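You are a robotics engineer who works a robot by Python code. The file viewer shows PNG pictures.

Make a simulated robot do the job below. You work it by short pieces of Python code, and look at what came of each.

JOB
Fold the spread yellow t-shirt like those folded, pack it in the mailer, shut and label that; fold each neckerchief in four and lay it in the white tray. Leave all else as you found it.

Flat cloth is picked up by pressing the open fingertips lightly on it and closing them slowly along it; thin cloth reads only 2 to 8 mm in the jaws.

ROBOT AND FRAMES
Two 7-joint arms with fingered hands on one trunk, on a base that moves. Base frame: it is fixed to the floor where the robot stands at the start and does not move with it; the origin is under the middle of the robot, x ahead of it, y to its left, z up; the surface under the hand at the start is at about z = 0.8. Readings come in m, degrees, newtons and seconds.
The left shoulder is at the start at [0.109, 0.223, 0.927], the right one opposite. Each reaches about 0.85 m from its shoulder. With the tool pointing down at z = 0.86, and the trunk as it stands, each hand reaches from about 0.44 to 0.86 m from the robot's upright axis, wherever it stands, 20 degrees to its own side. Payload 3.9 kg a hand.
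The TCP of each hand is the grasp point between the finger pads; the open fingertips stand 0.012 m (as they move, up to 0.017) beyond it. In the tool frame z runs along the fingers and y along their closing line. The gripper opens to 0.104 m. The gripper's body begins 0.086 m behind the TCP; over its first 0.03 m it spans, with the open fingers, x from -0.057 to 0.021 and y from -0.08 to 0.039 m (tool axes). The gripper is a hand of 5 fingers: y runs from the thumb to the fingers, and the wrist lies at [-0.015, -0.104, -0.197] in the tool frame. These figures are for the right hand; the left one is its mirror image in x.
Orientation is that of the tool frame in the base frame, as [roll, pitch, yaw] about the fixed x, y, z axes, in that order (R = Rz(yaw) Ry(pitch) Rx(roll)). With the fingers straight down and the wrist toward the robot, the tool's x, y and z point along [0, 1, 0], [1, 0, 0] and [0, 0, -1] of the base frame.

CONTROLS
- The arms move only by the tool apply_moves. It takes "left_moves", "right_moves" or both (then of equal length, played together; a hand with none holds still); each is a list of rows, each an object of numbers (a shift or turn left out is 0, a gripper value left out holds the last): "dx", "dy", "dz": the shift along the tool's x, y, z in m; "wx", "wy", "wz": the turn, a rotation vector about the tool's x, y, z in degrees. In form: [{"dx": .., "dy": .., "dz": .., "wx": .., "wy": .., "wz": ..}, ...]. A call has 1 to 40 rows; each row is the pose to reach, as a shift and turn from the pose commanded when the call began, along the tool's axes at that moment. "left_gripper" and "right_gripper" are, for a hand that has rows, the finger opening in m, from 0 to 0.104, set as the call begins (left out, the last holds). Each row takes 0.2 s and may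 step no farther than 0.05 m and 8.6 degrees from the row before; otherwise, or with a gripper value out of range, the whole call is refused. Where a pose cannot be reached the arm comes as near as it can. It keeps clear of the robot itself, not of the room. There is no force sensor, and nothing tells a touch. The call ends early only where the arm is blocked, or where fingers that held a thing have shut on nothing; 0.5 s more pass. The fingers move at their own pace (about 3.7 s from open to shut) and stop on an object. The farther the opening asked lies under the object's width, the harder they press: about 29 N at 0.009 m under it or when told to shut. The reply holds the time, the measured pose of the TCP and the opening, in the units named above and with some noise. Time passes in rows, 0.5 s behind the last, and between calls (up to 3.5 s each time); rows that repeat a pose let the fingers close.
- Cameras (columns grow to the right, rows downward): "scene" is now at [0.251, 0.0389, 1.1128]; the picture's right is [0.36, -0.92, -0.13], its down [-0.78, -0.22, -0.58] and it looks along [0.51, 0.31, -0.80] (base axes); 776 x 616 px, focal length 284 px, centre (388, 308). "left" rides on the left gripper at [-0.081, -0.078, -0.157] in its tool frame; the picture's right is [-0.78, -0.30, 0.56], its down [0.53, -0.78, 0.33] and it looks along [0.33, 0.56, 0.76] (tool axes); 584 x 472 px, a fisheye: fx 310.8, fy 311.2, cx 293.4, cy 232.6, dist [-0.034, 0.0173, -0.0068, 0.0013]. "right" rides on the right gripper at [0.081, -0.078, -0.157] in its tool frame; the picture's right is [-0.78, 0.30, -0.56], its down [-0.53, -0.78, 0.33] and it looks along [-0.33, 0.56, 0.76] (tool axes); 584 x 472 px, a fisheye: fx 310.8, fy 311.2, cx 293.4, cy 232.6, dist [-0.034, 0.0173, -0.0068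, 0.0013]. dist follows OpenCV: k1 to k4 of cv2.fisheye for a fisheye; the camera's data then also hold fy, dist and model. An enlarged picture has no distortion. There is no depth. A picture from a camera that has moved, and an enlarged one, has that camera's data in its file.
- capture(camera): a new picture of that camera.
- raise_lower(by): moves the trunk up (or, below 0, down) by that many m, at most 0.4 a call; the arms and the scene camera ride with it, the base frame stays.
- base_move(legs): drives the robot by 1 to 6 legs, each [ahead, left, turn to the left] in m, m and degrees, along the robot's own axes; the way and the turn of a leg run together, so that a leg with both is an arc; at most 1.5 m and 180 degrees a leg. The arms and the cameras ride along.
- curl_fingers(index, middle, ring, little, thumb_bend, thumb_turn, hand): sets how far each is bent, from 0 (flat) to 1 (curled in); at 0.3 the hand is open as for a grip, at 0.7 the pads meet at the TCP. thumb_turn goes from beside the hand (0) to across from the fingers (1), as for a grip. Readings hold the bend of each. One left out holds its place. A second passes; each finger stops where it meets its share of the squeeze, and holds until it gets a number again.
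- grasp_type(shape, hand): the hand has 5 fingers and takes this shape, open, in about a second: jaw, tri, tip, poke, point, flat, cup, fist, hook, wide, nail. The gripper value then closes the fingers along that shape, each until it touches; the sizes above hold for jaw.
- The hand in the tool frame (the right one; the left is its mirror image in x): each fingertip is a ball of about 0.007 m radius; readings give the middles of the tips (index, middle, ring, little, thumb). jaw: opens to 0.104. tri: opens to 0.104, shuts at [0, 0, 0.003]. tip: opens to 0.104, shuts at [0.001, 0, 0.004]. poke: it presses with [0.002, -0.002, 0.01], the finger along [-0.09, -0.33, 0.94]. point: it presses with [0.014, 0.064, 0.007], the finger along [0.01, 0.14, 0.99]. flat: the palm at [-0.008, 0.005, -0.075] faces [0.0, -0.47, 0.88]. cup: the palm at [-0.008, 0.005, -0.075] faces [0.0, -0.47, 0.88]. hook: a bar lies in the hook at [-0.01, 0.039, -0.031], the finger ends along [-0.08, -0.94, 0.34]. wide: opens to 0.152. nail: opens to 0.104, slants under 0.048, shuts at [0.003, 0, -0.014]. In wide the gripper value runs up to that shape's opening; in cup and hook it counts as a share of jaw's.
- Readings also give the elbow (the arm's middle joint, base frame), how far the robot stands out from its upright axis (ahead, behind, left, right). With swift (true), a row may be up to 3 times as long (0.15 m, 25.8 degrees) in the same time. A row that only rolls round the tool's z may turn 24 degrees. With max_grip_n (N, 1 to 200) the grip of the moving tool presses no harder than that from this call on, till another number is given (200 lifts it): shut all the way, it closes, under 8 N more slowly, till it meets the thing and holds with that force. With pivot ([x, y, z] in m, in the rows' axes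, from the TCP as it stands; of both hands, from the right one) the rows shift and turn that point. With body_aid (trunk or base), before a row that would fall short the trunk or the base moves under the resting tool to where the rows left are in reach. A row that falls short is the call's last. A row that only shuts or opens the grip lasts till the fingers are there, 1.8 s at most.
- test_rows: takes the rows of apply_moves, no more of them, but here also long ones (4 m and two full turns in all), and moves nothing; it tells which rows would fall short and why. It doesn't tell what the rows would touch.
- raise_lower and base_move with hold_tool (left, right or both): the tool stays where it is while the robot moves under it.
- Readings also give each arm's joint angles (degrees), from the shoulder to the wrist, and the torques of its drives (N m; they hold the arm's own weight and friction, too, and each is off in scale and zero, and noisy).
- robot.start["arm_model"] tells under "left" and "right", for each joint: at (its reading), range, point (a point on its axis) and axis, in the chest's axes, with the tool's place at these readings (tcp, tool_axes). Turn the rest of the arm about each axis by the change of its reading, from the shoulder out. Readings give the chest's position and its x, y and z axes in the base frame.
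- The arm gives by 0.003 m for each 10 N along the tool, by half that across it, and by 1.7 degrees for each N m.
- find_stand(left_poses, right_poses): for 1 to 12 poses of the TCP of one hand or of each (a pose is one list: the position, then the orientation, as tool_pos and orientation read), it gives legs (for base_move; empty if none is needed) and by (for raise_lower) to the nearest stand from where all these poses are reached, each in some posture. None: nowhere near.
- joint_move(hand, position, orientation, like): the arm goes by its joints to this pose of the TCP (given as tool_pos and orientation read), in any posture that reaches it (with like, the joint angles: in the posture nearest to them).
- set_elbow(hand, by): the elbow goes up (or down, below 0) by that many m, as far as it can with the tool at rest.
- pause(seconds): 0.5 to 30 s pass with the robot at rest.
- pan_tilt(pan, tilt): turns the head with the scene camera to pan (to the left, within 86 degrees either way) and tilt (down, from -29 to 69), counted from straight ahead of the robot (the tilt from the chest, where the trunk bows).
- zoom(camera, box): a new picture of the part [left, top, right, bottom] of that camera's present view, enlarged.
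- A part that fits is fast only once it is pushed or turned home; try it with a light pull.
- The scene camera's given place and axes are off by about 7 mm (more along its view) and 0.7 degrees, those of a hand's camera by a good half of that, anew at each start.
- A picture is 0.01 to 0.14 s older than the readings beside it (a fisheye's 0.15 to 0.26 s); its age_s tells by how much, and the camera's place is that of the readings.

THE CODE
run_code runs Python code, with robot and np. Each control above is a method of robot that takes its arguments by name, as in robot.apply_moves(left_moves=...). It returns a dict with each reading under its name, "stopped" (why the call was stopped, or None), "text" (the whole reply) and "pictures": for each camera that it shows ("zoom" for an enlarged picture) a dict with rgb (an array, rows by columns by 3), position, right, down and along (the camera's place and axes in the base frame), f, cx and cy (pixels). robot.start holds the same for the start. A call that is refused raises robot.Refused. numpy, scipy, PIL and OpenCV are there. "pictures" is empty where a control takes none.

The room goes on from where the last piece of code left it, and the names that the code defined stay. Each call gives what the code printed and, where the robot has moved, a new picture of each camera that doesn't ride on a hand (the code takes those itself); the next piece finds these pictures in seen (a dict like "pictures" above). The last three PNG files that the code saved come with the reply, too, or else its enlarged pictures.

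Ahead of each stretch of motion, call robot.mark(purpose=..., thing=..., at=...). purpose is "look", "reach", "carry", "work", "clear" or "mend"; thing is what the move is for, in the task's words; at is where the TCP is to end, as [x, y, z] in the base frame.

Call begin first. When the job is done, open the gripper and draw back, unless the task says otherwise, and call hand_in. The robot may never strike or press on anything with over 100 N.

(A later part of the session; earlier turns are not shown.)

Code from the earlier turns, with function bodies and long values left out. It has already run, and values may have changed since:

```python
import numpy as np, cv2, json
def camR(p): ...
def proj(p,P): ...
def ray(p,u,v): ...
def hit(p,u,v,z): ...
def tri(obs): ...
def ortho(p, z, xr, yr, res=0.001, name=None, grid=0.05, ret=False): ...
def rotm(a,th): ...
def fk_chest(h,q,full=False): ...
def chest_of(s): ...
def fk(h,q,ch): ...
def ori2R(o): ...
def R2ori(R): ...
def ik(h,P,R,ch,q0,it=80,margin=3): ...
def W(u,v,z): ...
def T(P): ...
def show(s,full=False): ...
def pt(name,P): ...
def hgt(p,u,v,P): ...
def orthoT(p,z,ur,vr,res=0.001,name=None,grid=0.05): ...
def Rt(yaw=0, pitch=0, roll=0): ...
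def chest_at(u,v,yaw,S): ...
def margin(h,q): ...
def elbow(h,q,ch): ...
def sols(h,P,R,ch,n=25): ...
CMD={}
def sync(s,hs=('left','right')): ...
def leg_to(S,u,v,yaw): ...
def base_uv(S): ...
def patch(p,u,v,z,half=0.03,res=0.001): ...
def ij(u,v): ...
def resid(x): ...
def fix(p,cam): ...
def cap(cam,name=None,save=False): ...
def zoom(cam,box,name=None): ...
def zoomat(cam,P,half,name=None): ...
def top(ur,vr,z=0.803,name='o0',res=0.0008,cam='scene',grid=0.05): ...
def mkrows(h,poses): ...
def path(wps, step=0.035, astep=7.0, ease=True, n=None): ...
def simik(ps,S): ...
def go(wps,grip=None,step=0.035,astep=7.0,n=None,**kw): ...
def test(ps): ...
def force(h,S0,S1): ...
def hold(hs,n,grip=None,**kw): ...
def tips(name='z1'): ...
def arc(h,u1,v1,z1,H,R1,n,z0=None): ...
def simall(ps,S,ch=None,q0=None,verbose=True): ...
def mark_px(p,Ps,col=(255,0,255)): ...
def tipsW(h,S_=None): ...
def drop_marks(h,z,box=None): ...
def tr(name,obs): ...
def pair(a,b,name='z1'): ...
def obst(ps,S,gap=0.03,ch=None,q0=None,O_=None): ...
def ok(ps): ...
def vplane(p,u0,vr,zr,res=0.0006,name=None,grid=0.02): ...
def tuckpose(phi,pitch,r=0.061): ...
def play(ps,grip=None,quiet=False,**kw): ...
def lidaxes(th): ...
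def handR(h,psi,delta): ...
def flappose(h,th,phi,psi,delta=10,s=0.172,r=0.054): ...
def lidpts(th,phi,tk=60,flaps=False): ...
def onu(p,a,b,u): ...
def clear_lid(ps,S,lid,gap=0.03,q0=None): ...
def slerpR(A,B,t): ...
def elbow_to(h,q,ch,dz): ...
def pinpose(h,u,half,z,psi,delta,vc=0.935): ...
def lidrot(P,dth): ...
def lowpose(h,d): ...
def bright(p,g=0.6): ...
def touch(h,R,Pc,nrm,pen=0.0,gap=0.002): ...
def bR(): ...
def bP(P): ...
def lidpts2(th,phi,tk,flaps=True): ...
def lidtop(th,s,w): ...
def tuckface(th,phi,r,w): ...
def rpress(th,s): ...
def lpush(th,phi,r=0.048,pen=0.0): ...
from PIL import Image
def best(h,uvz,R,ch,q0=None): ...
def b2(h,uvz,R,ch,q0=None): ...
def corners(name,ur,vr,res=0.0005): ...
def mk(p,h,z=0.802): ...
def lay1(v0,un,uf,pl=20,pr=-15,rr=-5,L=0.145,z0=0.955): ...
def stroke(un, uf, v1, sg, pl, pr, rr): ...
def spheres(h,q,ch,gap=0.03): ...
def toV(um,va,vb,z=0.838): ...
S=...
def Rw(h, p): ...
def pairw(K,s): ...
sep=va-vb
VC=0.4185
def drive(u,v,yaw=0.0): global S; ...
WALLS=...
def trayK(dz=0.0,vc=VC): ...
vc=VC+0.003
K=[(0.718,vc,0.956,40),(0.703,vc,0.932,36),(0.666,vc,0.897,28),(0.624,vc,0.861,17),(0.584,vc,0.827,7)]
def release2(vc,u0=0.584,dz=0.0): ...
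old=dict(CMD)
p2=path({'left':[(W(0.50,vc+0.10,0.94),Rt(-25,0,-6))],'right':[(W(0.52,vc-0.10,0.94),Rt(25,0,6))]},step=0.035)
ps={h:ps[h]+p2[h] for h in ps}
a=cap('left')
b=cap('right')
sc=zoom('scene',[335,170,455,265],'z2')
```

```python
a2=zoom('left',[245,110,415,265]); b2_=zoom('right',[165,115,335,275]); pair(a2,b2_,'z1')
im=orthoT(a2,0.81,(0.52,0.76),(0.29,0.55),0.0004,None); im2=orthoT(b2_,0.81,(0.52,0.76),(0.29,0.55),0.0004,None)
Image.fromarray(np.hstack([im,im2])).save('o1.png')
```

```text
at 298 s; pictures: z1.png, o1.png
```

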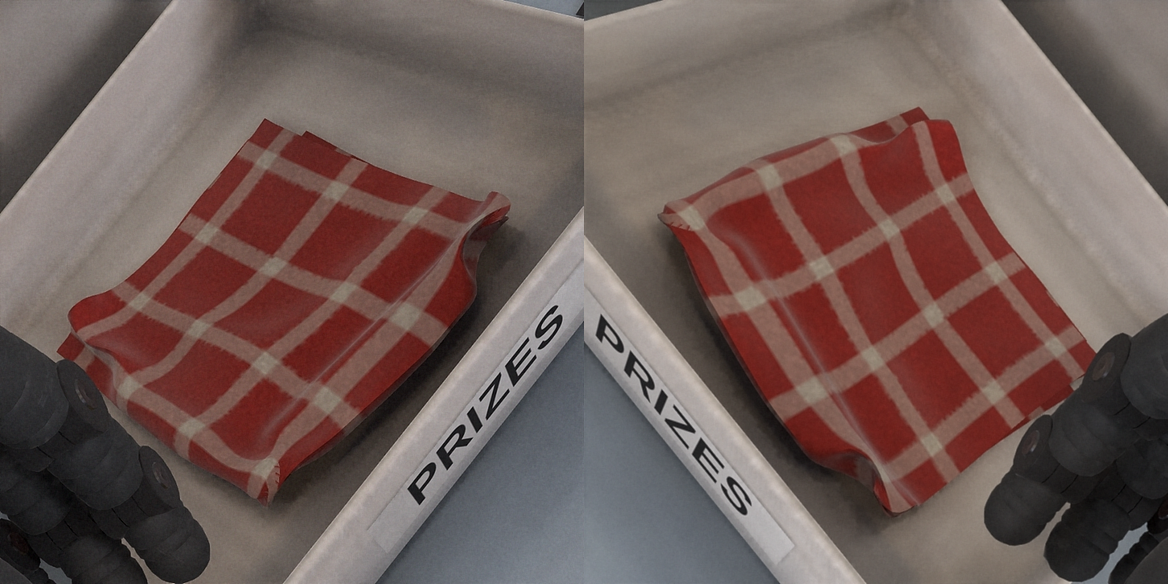

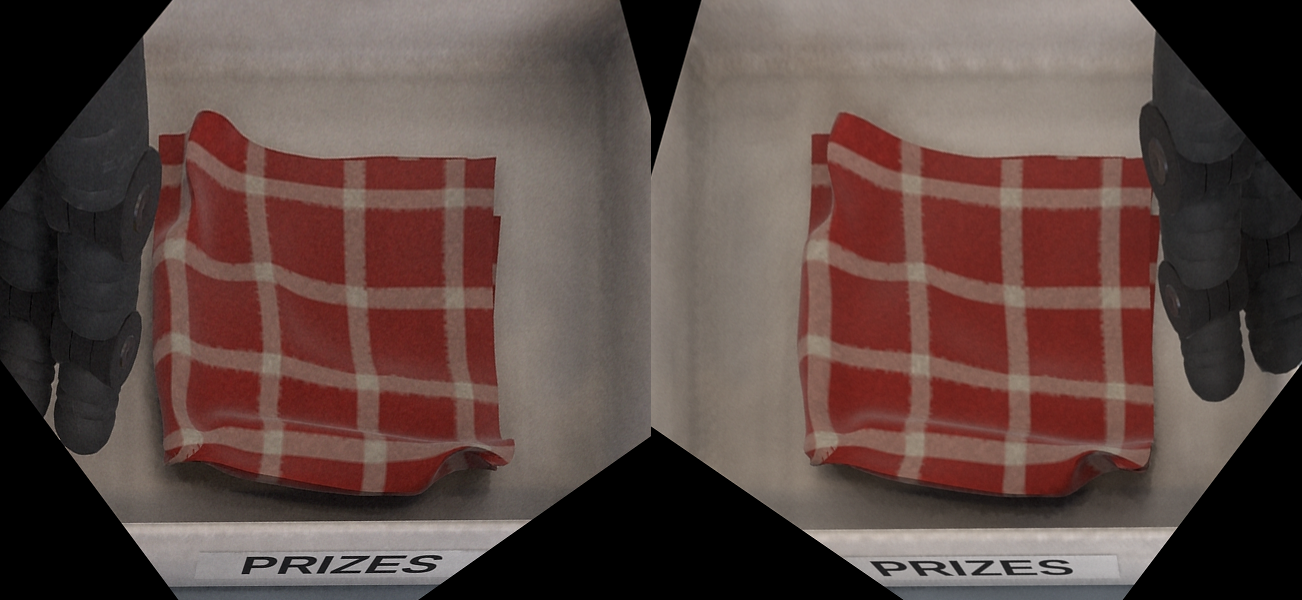

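```python
for nm,(x1,y1,x2,y2) in dict(farleft=(80,340,922-584,124),nearleft=(263,472,683-584,215),leftmid=(125,385,846-584,148),leftmid2=(188,432,768-584,177),centre=(272,270,935-584,312),nearmid=(327,400,810-584,393),nearmid2=(407,318,810-584,393)).items():
    tr(nm,[(a2,x1,y1),(b2_,x2,y2)])
sync(S)
def hover1(bu,bv,un,uf,vm,z=0.90):
    # poses that come to stand over (un|uf, vm) once the base has driven to (bu,bv)
    b=base_uv(S); du,dv=b[0]-bu,b[1]-bv
    l0,r0=T(CMD['left'][0]),T(CMD['right'][0])
    L=np.array([un+du,vm+dv,z]); R=np.array([uf+du,vm+dv,z])
    return path({'left':[(W(l0[0]*0.35+L[0]*0.65,l0[1]*0.6+L[1]*0.4,0.93),Rt(-60,0,-2)),(W(*L),Rt(-90,0,0))],'right':[(W(r0[0]*0.5+R[0]*0.5,r0[1]*0.5+R[1]*0.5,0.93),Rt(58,0,2)),(W(*R),Rt(90,0,0))]},step=0.04)
ps=hover1(-0.33,-0.10,0.04,0.28,-0.18); simall(ps,S); obst(ps,S,0.03,O_=WALLS); print(ok(ps))
top((-0.02,0.65),(-0.36,0.30),z=0.802,name='o0',res=0.0008)
```

```text
farleft [0.698  0.4766 0.8121] [0.0009 0.0009]
nearleft [0.5751 0.4762 0.8241] [0.0006 0.0006]
leftmid [0.6583 0.4803 0.8133] [0.0008 0.0008]
leftmid2 [0.6172 0.4803 0.8162] [0.0003 0.0003]
centre [0.6477 0.4066 0.8026] [0.0009 0.0009]
nearmid [0.6321 0.4233 0.7204] [0.0055 0.0055]
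nearmid2 [0.5742 0.4028 0.8166] [0.0002 0.0002]
n 11 margin {'left': 30, 'right': 37} err {'left': np.float64(0.0003), 'right': np.float64(0.0003)} dist (np.float64(0.105), 0, (np.int64(15), np.int64(15))) {'left': [79.0, 17.0, -65.0, 111.0, 80.0, -77.0, -2.0], 'right': [95.0, 23.0, -77.0, 56.0, 112.0, -78.0, -58.0]}
left {}
right {}
True
at 298 s; pictures: scene, o0.png
```

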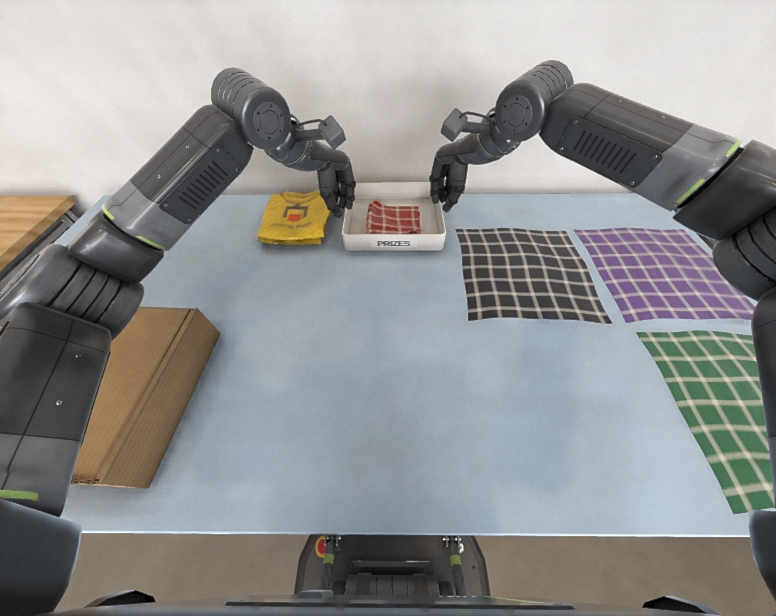

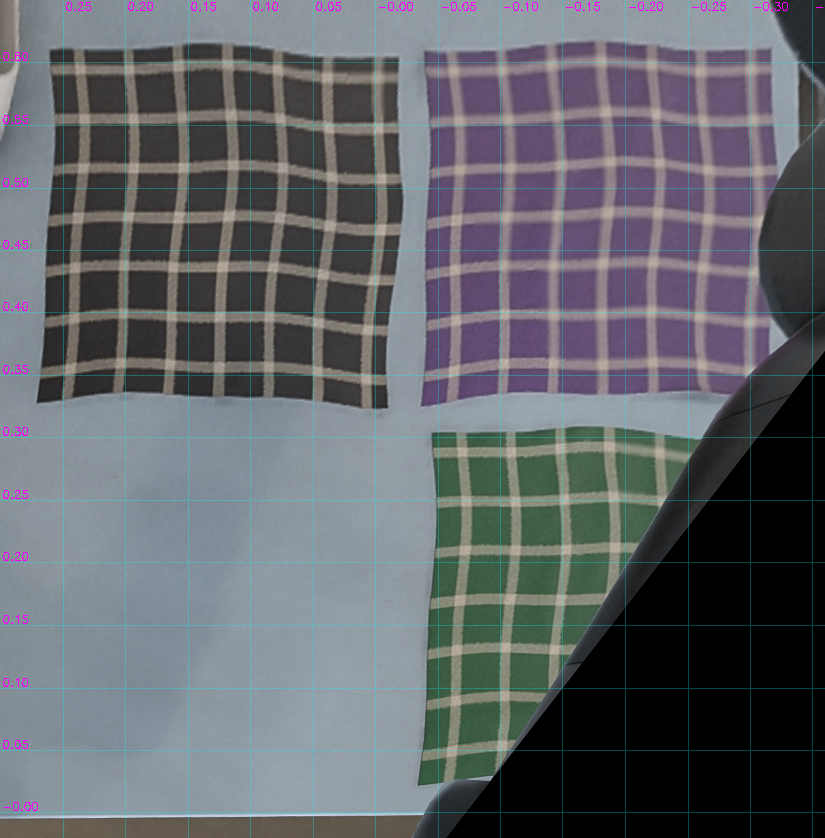

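```python
robot.mark(purpose='reach',thing='green neckerchief',at=W(0.16,-0.18,0.81).tolist())
drive(-0.335,-0.10)
top((-0.02,0.34),(-0.36,0.0),z=0.802,name='o0',res=0.0005)
```

```text
None [-0.341 -0.094  0.1  ] 0.1 301.9
left [0.2943 0.0049 0.9402] 0.0164
right [ 0.3128 -0.1955  0.9404] 0.017
at 302 s; pictures: scene, o0.png
```

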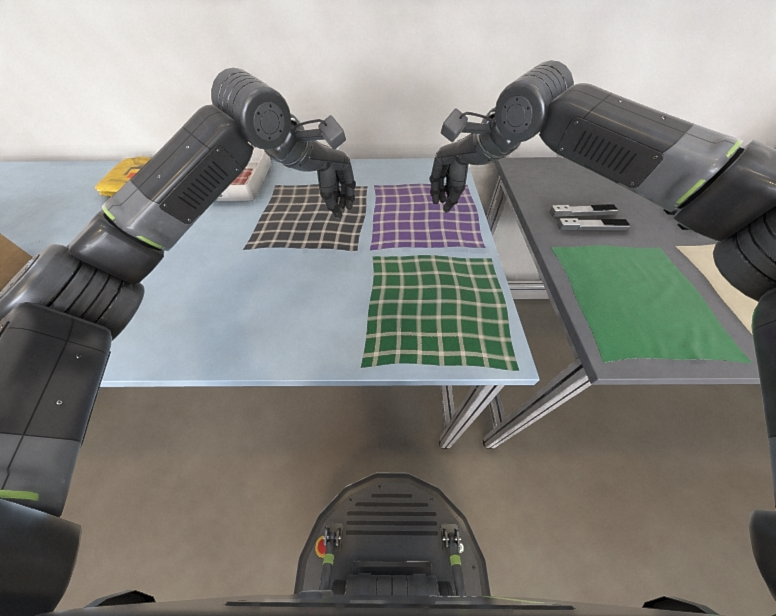

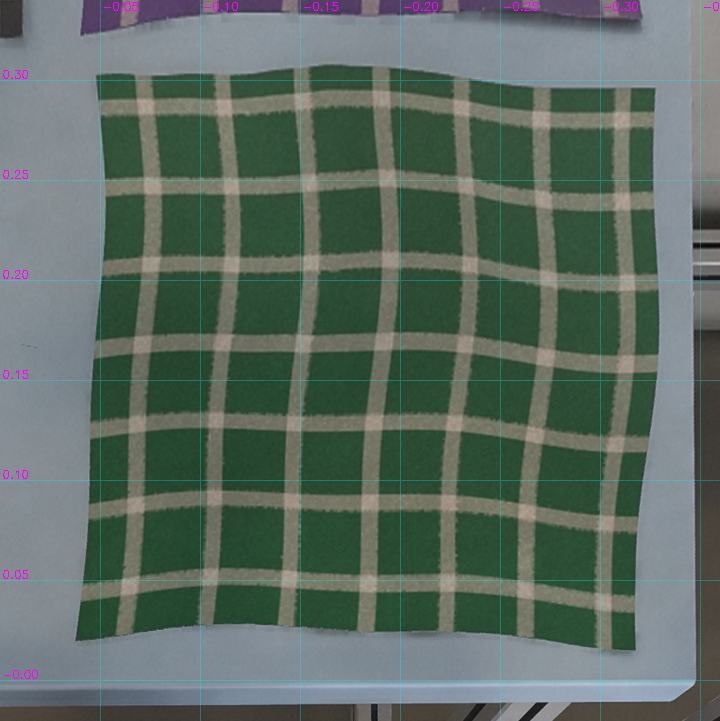

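```python
def reach1(n,f,yl=-90,yr=90,zc=0.8090):
    l0,r0=T(CMD['left'][0]),T(CMD['right'][0]); RL,RR=Rt(yl,1,0),Rt(yr,1,0)
    return path({'left':[(W(l0[0]*0.35+n[0]*0.65,l0[1]*0.55+n[1]*0.45,0.90),Rt(-25*0.4+yl*0.6,0,-2)),(W(n[0],n[1],0.838),RL),(W(n[0],n[1],zc),RL)],
                 'right':[(W(r0[0]*0.4+f[0]*0.6,r0[1]*0.4+f[1]*0.6,0.90),Rt(25*0.4+yr*0.6,0,2)),(W(f[0],f[1],0.838),RR),(W(f[0],f[1],zc),RR)]},step=0.034,astep=6.5)
def pinch():
    S0=S; hold(['left','right'],2,{'left':0.0,'right':0.0})
    print(S['left_fingertips'],S['right_fingertips'])
n_,f_=(0.043,-0.178),(0.282,-0.188)
ps=reach1(n_,f_,-92,88); simall(ps,S); print([round(T(p[0])[2],3) for p in ps['left']])
if ok(ps):
    play(ps,{'left':0.032,'right':0.032}); pinch()
    top((-0.02,0.34),(-0.36,0.0),z=0.802,name='o0',res=0.0005); tips()
```

```text
n 13 margin {'left': 34, 'right': 43} err {'left': np.float64(0.0), 'right': np.float64(0.0003)} dist (np.float64(0.101), 9, (np.int64(11), np.int64(15))) {'left': [70.0, 19.0, -70.0, 107.0, 74.0, -69.0, -12.0], 'right': [86.0, 21.0, -78.0, 51.0, 111.0, -71.0, -66.0]}
[np.float64(0.939), np.float64(0.935), np.float64(0.93), np.float64(0.924), np.float64(0.916), np.float64(0.908), np.float64(0.9), np.float64(0.89), np.float64(0.879), np.float64(0.866), np.float64(0.849), np.float64(0.825), np.float64(0.809)]
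left uvz [ 0.0427 -0.1785  0.8123] err mm [-0.3 -0.5  3.3] gap 0.0313 q [ 70.  18. -70. 106.  74. -69. -12.]
right uvz [ 0.2817 -0.1882  0.8124] err mm [-0.3 -0.2  3.4] gap 0.0322 q [ 86.  21. -76.  50. 109. -72. -66.]
left uvz [ 0.0428 -0.1793  0.8115] err mm [-0.2 -1.3  2.5] gap 0.0 q [ 70.  18. -70. 107.  74. -69. -12.]
right uvz [ 0.2825 -0.1884  0.8121] err mm [ 0.5 -0.4  3.1] gap 0.0 q [ 86.  21. -75.  50. 109. -72. -66.]
[[-0.0065, -0.0026, 0.0017], [0.012, -0.0008, 0.0032], [0.028, -0.0011, -0.0004], [0.0422, 0.0008, -0.0127], [0.0016, -0.0001, -0.0001]] [[0.0072, 0.004, 0.0044], [-0.0081, -0.0011, 0.003], [-0.0281, -0.0008, 0.0011], [-0.0429, 0.0023, -0.0123], [0.0008, -0.0029, 0.0036]]
at 308 s; pictures: scene, o0.png, z1.png
```

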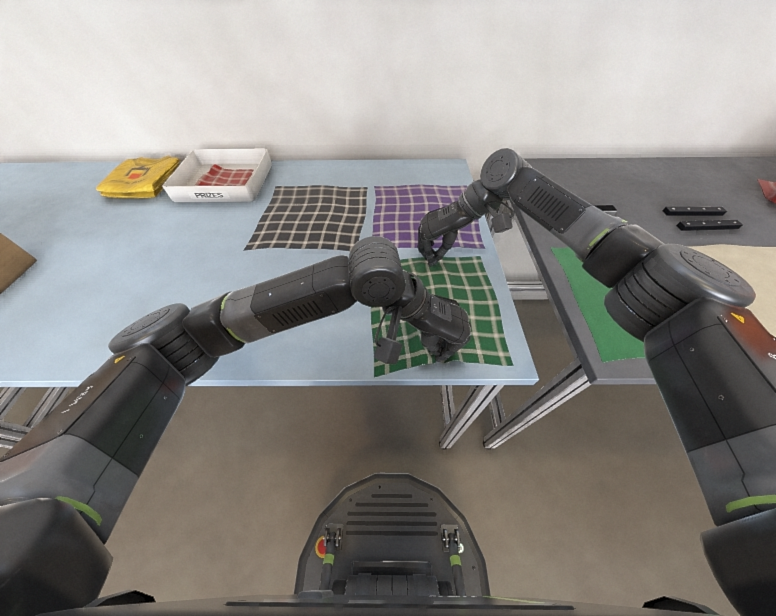

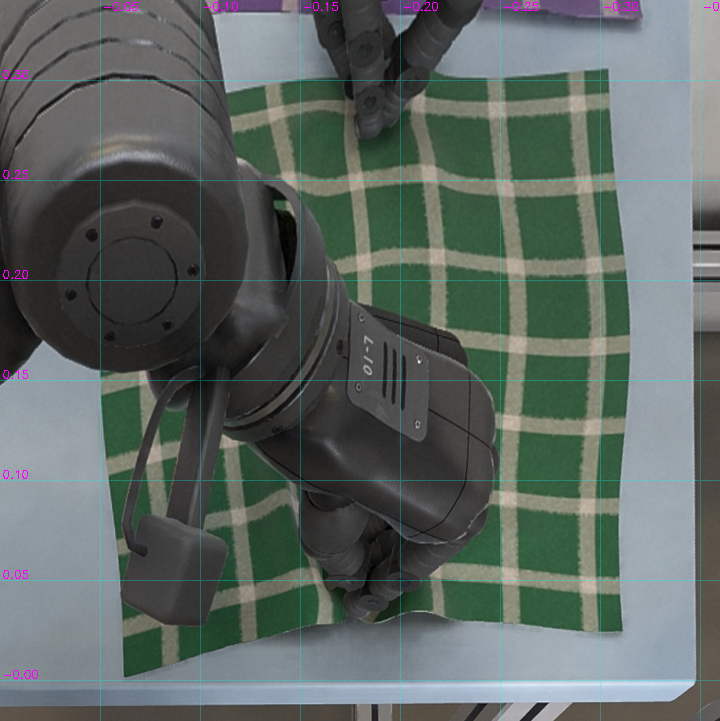

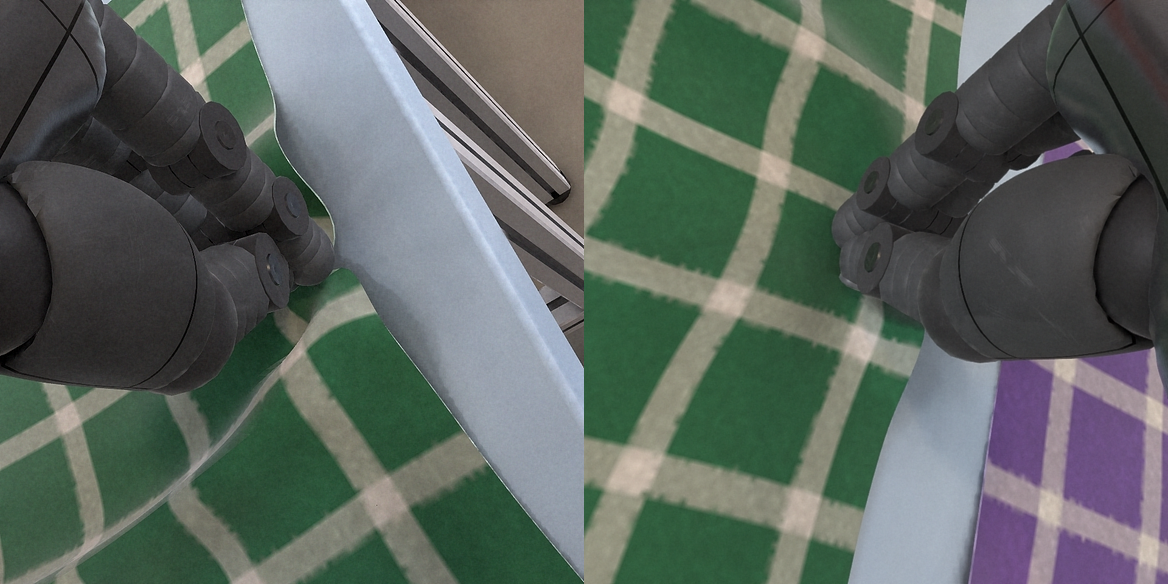

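```python
robot.mark(purpose='mend',thing='green neckerchief',at=W(0.16,-0.18,0.81).tolist())
RL,RR=Rt(-92,0,0),Rt(88,0,0)
play({'left':[(W(0.044,-0.179,0.82),RL),(W(0.045,-0.18,0.832),RL),(W(0.045,-0.18,0.832),RL)],'right':[(W(0.282,-0.184,0.82),RR),(W(0.28,-0.176,0.832),RR),(W(0.28,-0.176,0.832),RR)]},{'left':0.048,'right':0.048})
top((-0.02,0.34),(-0.36,0.0),z=0.802,name='o0',res=0.0005)
a=zoom('left',[200,150,460,440]); b=zoom('right',[124,150,384,440]); pair(a,b,'z1')
im=orthoT(a,0.802,(0.0,0.14),(-0.28,-0.06),0.0004,'o1',0.02); im2=orthoT(b,0.802,(0.19,0.33),(-0.30,-0.08),0.0004,'o2',0.02)
Image.fromarray(np.hstack([np.array(Image.open('o1.png')),np.array(Image.open('o2.png'))])).save('o3.png')
import os; os.remove('o1.png'); os.remove('o2.png')
```

```text
left uvz [ 0.0446 -0.1805  0.8316] err mm [-0.4 -0.5 -0.4] gap 0.0468 q [ 72.  17. -69. 107.  76. -72. -11.]
right uvz [ 0.2804 -0.1759  0.8322] err mm [0.4 0.1 0.2] gap 0.0477 q [ 89.  21. -78.  53. 110. -72. -62.]
at 309 s; pictures: scene, o0.png, z1.png, o3.png
```

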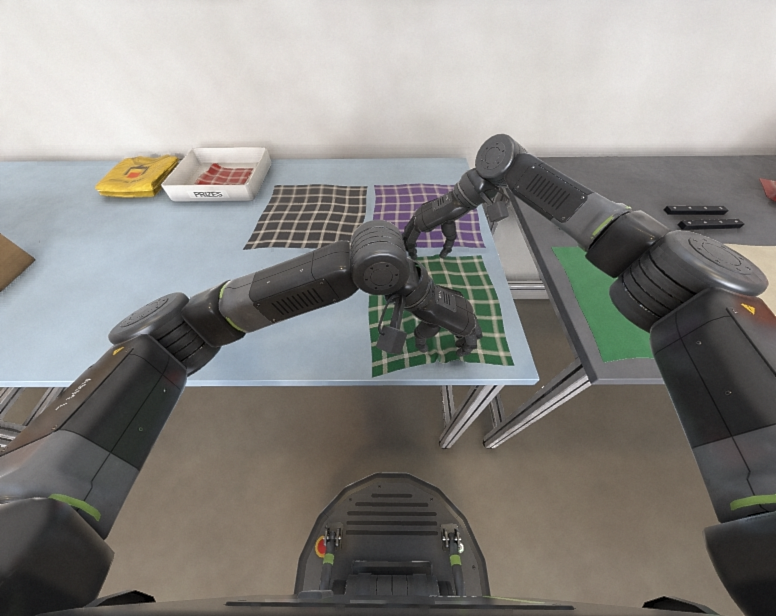

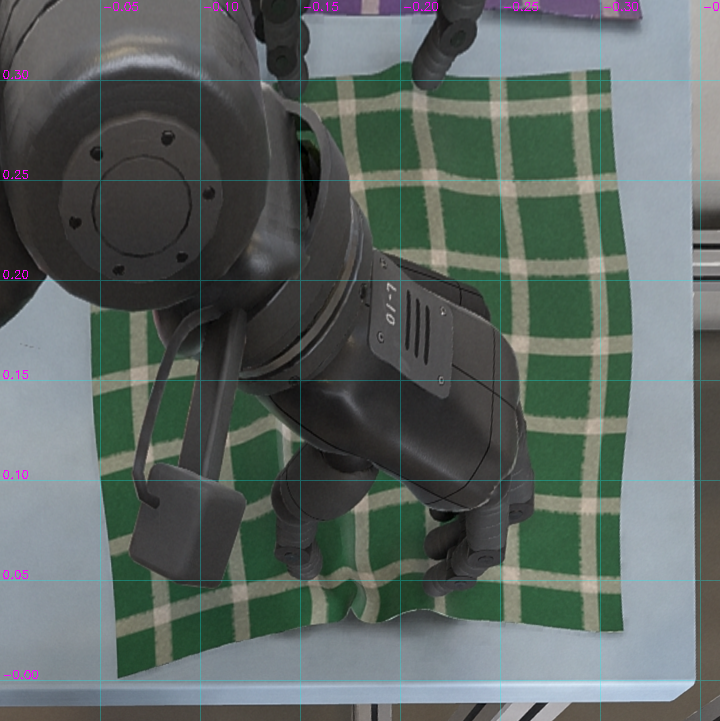

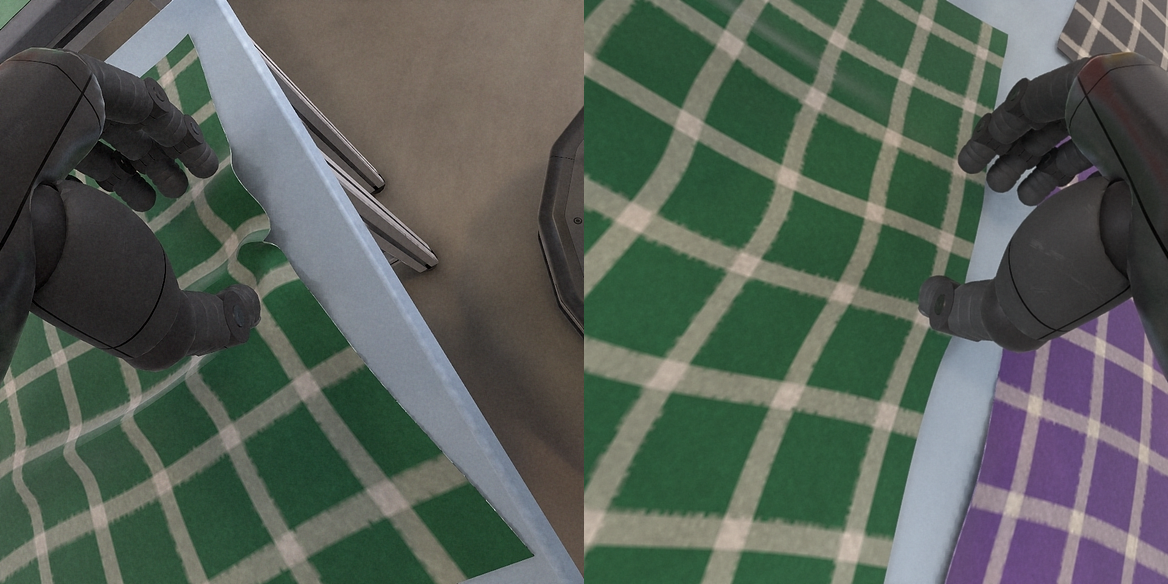

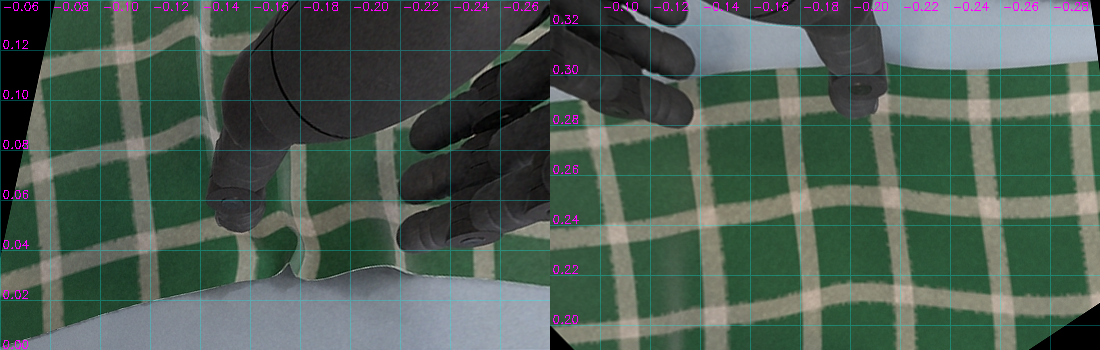

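```python
n_,f_=(0.046,-0.182),(0.279,-0.172); S0=S
play({'left':[(W(*n_,0.822),RL),(W(*n_,0.816),RL),(W(*n_,0.8100),RL)],'right':[(W(*f_,0.822),RR),(W(*f_,0.816),RR),(W(*f_,0.8100),RR)]},{'left':0.037,'right':0.052})
print(force('left',S0,S),force('right',S0,S),np.round(T(tipsW('left'))[[0,1,4]],4),np.round(T(tipsW('right'))[[0,1,4]],4))
t0=S['clock']
hold(['left','right'],1,{'left':0.0,'right':0.0},max_grip_n=6); print(S['clock']-t0)
print(S['left_fingertips'],S['right_fingertips'])
top((-0.02,0.34),(-0.36,0.0),z=0.802,name='o0',res=0.0005); tips()
```

```text
left uvz [ 0.0459 -0.1828  0.812 ] err mm [-0.1 -0.8  2. ] gap 0.0353 q [ 70.  17. -70. 106.  74. -70. -12.]
right uvz [ 0.2788 -0.1711  0.8123] err mm [-0.2  0.9  2.3] gap 0.0515 q [ 87.  20. -78.  52. 109. -71. -63.]
[ 0.6 -0.3  3.1] [0.6 0.4 3.6] [[ 0.0389 -0.2055  0.8078]
 [ 0.0566 -0.2081  0.8077]
 [ 0.046  -0.1597  0.8097]] [[ 0.2738 -0.1381  0.8078]
 [ 0.2906 -0.1389  0.8084]
 [ 0.2785 -0.2054  0.8096]]
left uvz [ 0.046  -0.1824  0.813 ] err mm [-0.  -0.4  3. ] gap 0.0 q [ 70.  17. -70. 105.  74. -70. -12.]
right uvz [ 0.2788 -0.1712  0.8132] err mm [-0.2  0.8  3.2] gap 0.0 q [ 87.  20. -78.  52. 109. -71. -63.]
3.0
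[[-0.0061, 0.0054, 0.0051], [0.0107, 0.0042, 0.0052], [0.0272, -0.0011, 0.0009], [0.0428, 0.0019, -0.0125], [-0.0002, -0.0075, 0.0043]] [[0.0062, 0.0043, 0.0036], [-0.0108, 0.0042, 0.0049], [-0.0275, -0.0014, -0.0002], [-0.0429, 0.0017, -0.012], [0.0001, -0.0085, 0.0036]]
at 313 s; pictures: scene, o0.png, z1.png
```

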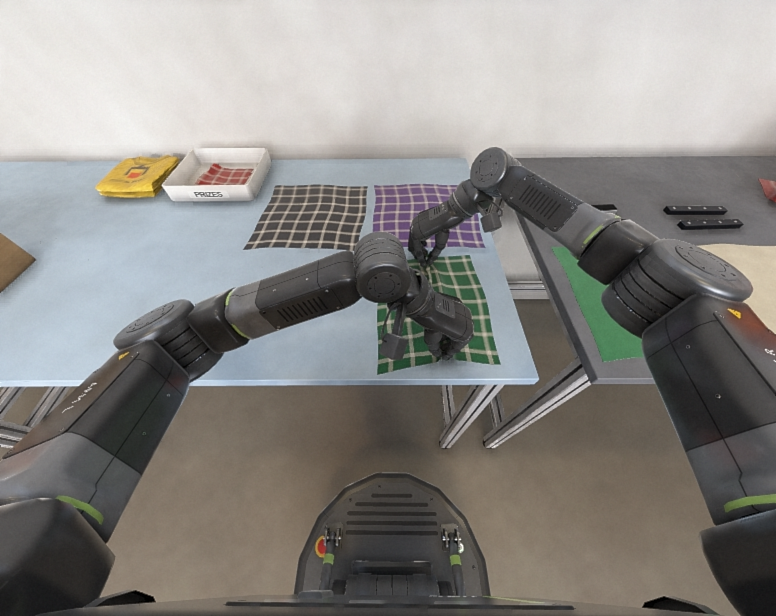

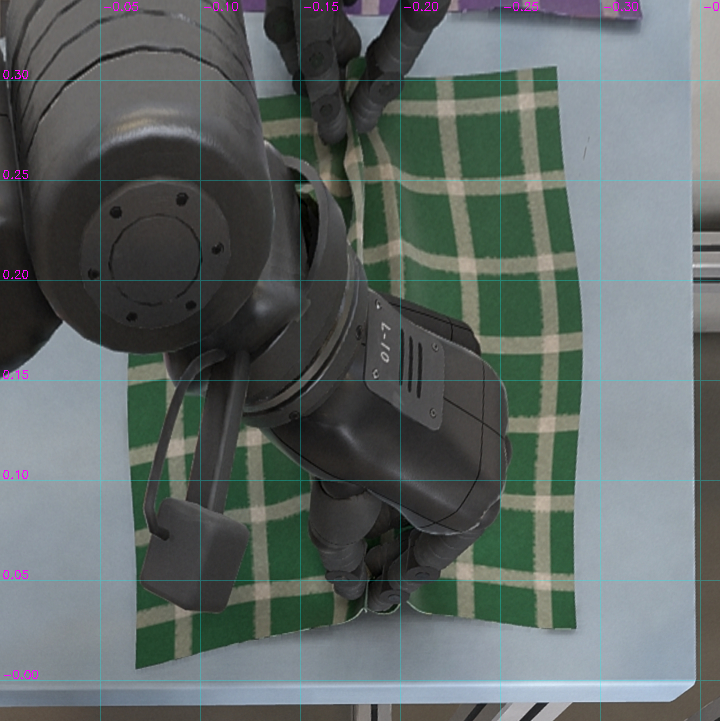

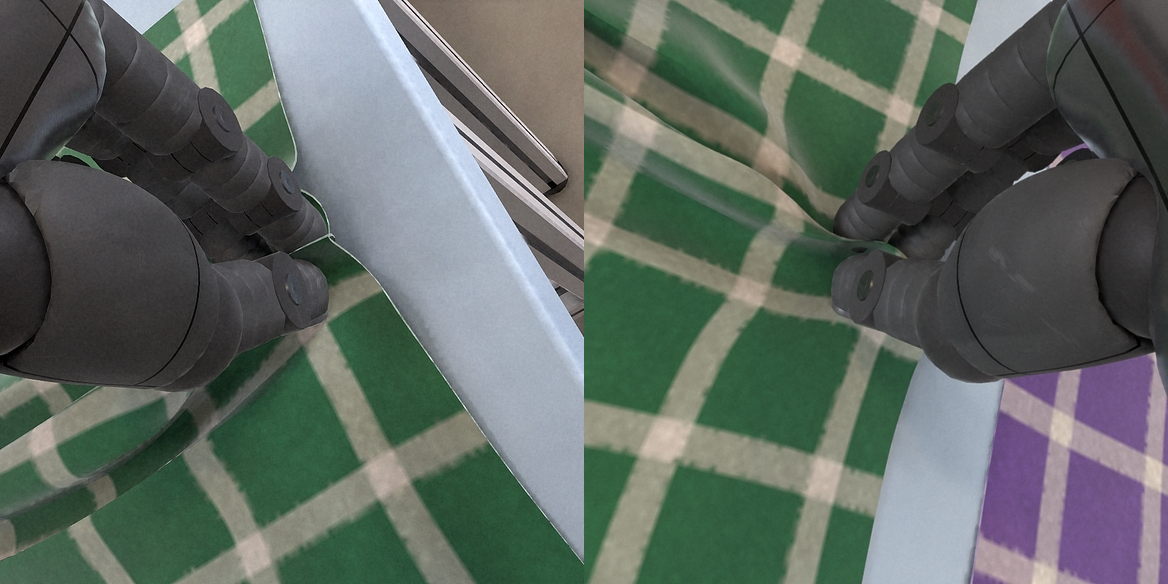

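```python
RL,RR=Rt(-90,0,0),Rt(90,0,0)
robot.mark(purpose='work',thing='green neckerchief',at=W(0.16,-0.07,0.955).tolist())
ps=path({'left':[(W(0.046,-0.165,0.875),RL),(W(0.046,-0.07,0.955),RL)],'right':[(W(0.28,-0.16,0.875),RR),(W(0.281,-0.07,0.955),RR)]},step=0.028)
simall(ps,S)
if ok(ps): play(ps,max_grip_n=15)
zoom('scene',[280,190,480,380],'z2')
a=cap('left'); b=cap('right'); pair(a,b,'z1')
```

```text
n 8 margin {'left': 29, 'right': 26} err {'left': np.float64(0.0003), 'right': np.float64(0.0002)} dist (np.float64(0.099), 0, (np.int64(11), np.int64(15))) {'left': [81.0, 32.0, -54.0, 115.0, 95.0, -84.0, -10.0], 'right': [101.0, 3.0, -76.0, 37.0, 111.0, -80.0, -56.0]}
left uvz [ 0.0464 -0.0695  0.9549] err mm [ 0.4  0.5 -0.1] gap 0.0 q [ 82.  32. -54. 116.  95. -83. -10.]
right uvz [ 0.2811 -0.069   0.9547] err mm [ 0.1  1.  -0.3] gap 0.0 q [101.   4. -74.  39. 110. -81. -56.]
at 316 s; pictures: scene, z2.png, z1.png
```

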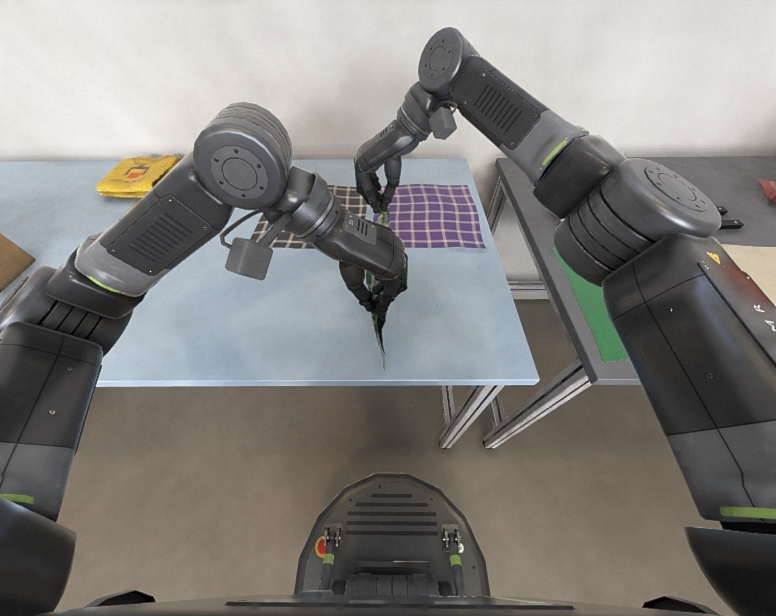

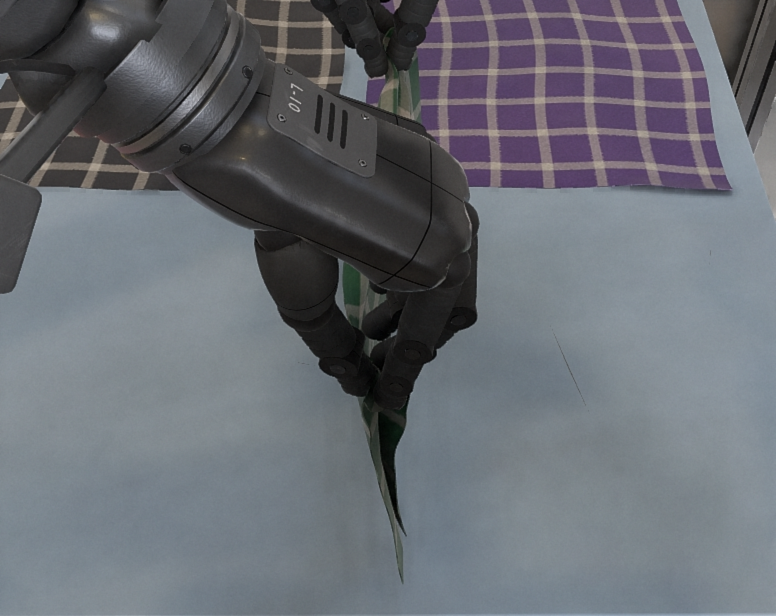

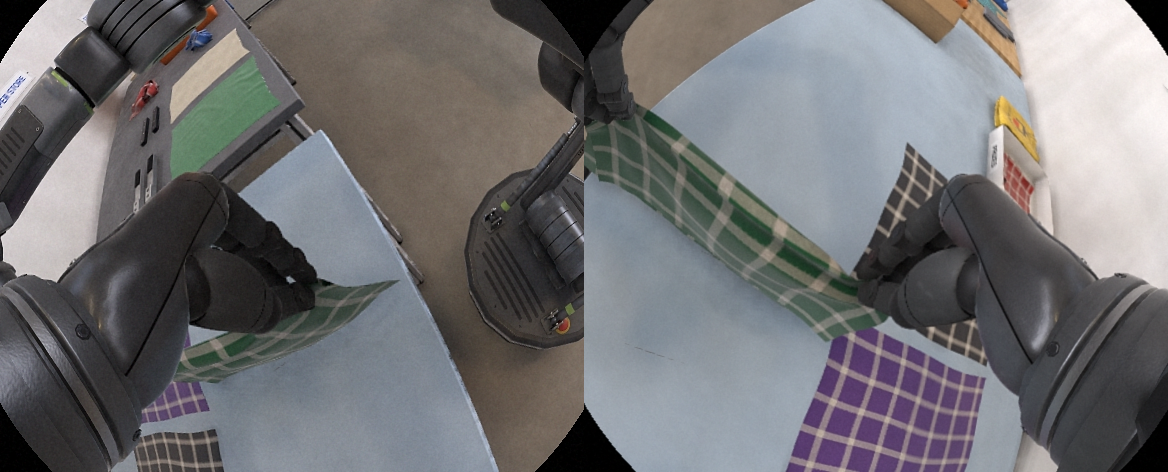

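```python
ps=lay1(-0.07,0.049,0.285,pl=-16,pr=22,rr=0,L=-0.14)
simall(ps,S)
robot.mark(purpose='work',thing='green neckerchief',at=W(0.16,-0.21,0.821).tolist())
if ok(ps):
    play(ps)
    top((-0.02,0.34),(-0.36,0.0),z=0.803,name='o0',res=0.0005)
    a=cap('left'); b=cap('right'); pair(a,b,'z1')
```

```text
n 10 margin {'left': 27, 'right': 29} err {'left': np.float64(0.0002), 'right': np.float64(0.0002)} dist (np.float64(0.106), 0, (np.int64(11), np.int64(15))) {'left': [80.0, 4.0, -76.0, 94.0, 74.0, -82.0, -4.0], 'right': [78.0, 24.0, -62.0, 42.0, 122.0, -78.0, -84.0]}
left uvz [ 0.0492 -0.2104  0.8208] err mm [ 0.2 -0.4 -0.2] gap 0.0 q [ 80.   4. -76.  94.  74. -83.  -4.]
right uvz [ 0.2846 -0.2102  0.821 ] err mm [-0.4 -0.2  0. ] gap 0.0 q [ 79.  24. -64.  43. 123. -77. -84.]
at 319 s; pictures: scene, o0.png, z1.png
```

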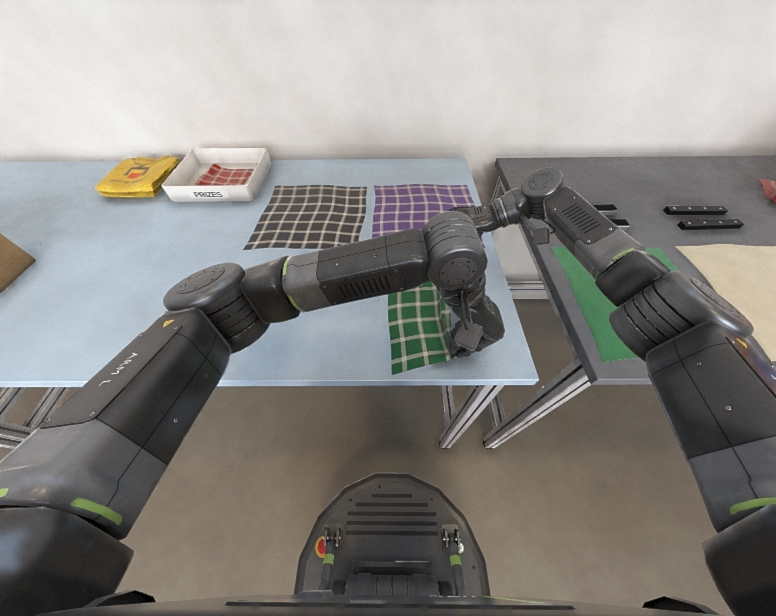

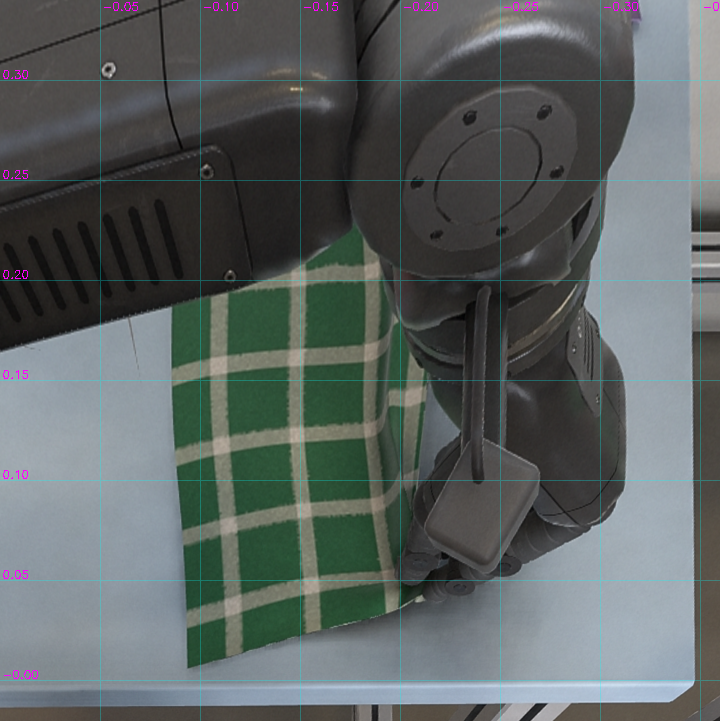

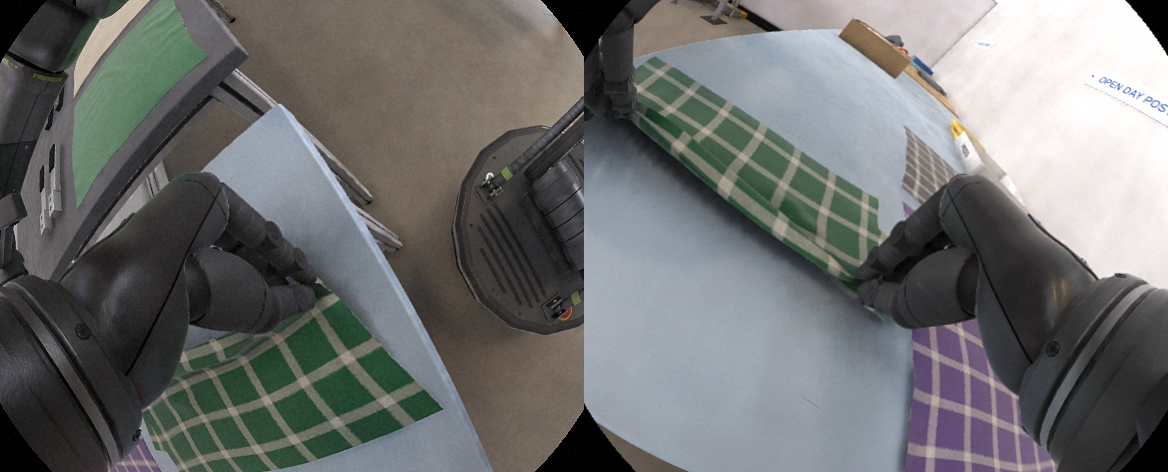

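```python
def strokeR(un,uf,v1,yl=-90,yr=90,d=0.055):
    ps=path({'left':[(W(un,v1-0.025,0.8175),Rt(yl,-6,0)),(W(un,v1-d,0.819),Rt(yl,0,0)),(W(un+0.012,v1-d,0.865),Rt(yl+6,0,0))],
             'right':[(W(uf,v1-0.025,0.8175),Rt(yr,7,0)),(W(uf,v1-d,0.819),Rt(yr,0,0)),(W(uf-0.012,v1-d-0.008,0.865),Rt(yr-6,0,0))]},step=0.018)
    return {h:[CMD[h]]*3+ps[h] for h in ps}
ps=strokeR(0.049,0.285,-0.21); simall(ps,S)
robot.mark(purpose='clear',thing='green neckerchief',at=W(0.16,-0.265,0.865).tolist())
if ok(ps):
    play(ps,{'left':0.024,'right':0.024})
    top((-0.02,0.34),(-0.36,0.0),z=0.803,name='o0',res=0.0005)
    a=cap('left'); b=cap('right'); pair(a,b,'z1')
```

```text
n 11 margin {'left': 26, 'right': 36} err {'left': np.float64(0.0002), 'right': np.float64(0.0002)} dist (np.float64(0.085), 10, (np.int64(11), np.int64(15))) {'left': [78.0, 3.0, -70.0, 95.0, 70.0, -73.0, 1.0], 'right': [90.0, 33.0, -74.0, 58.0, 110.0, -77.0, -62.0]}
left uvz [ 0.0613 -0.2651  0.8654] err mm [ 0.3 -0.1  0.4] gap 0.0264 q [ 79.   3. -70.  95.  70. -72.   2.]
right uvz [ 0.273  -0.2716  0.8657] err mm [-0.   1.4  0.7] gap 0.0229 q [ 90.  33. -75.  59. 111. -77. -62.]
at 323 s; pictures: scene, o0.png, z1.png
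```

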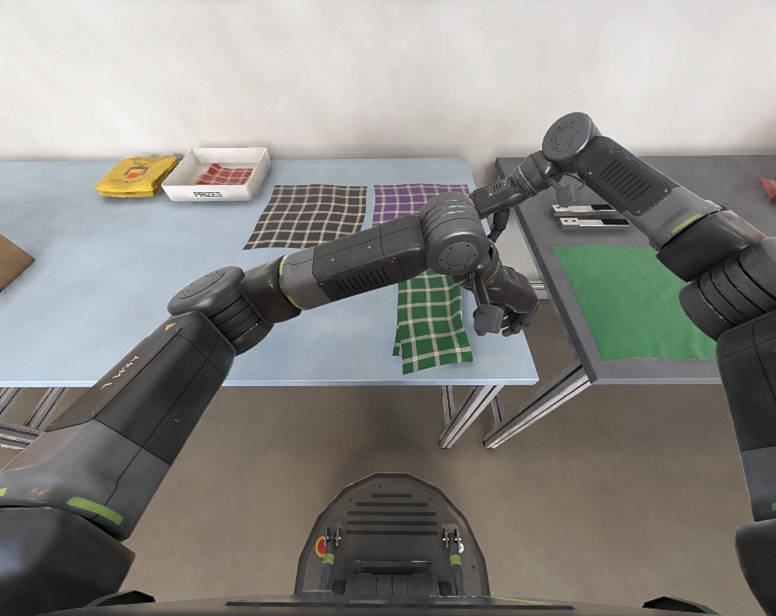

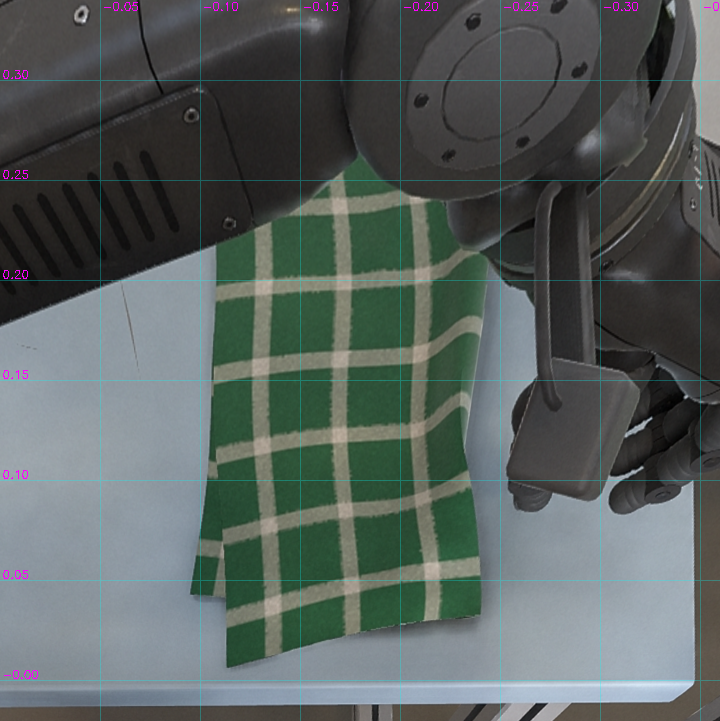

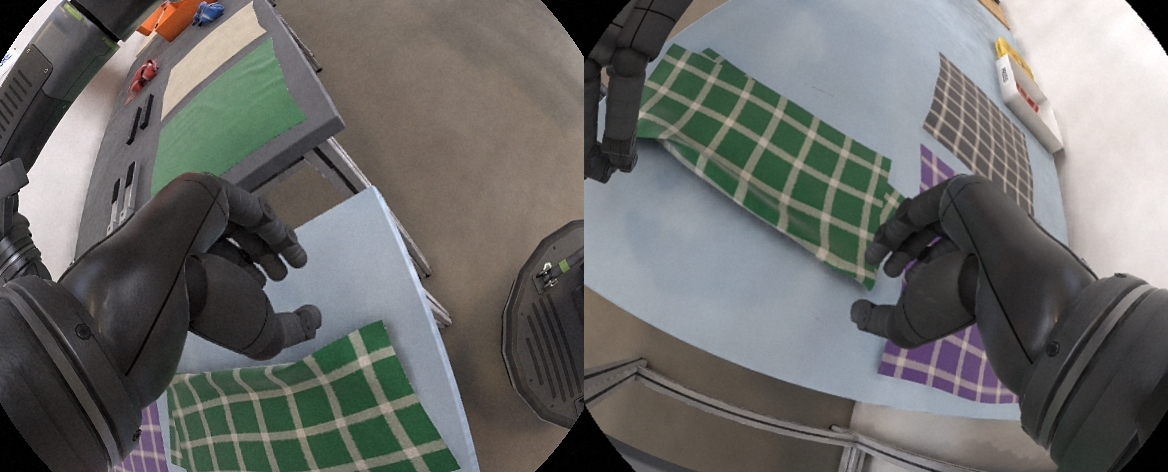

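```python
b2_=zoom('right',[30,30,340,300],'z2')
orthoT(b,0.803,(-0.02,0.36),(-0.32,-0.04),0.0005,'o1'); orthoT(a,0.803,(-0.02,0.36),(-0.32,-0.04),0.0005,'o2')
Image.fromarray(np.hstack([np.array(Image.open('o1.png')),np.array(Image.open('o2.png'))])).save('o3.png'); os.remove('o1.png'); os.remove('o2.png')
```

```text
at 323 s; pictures: z2.png, o3.png
```

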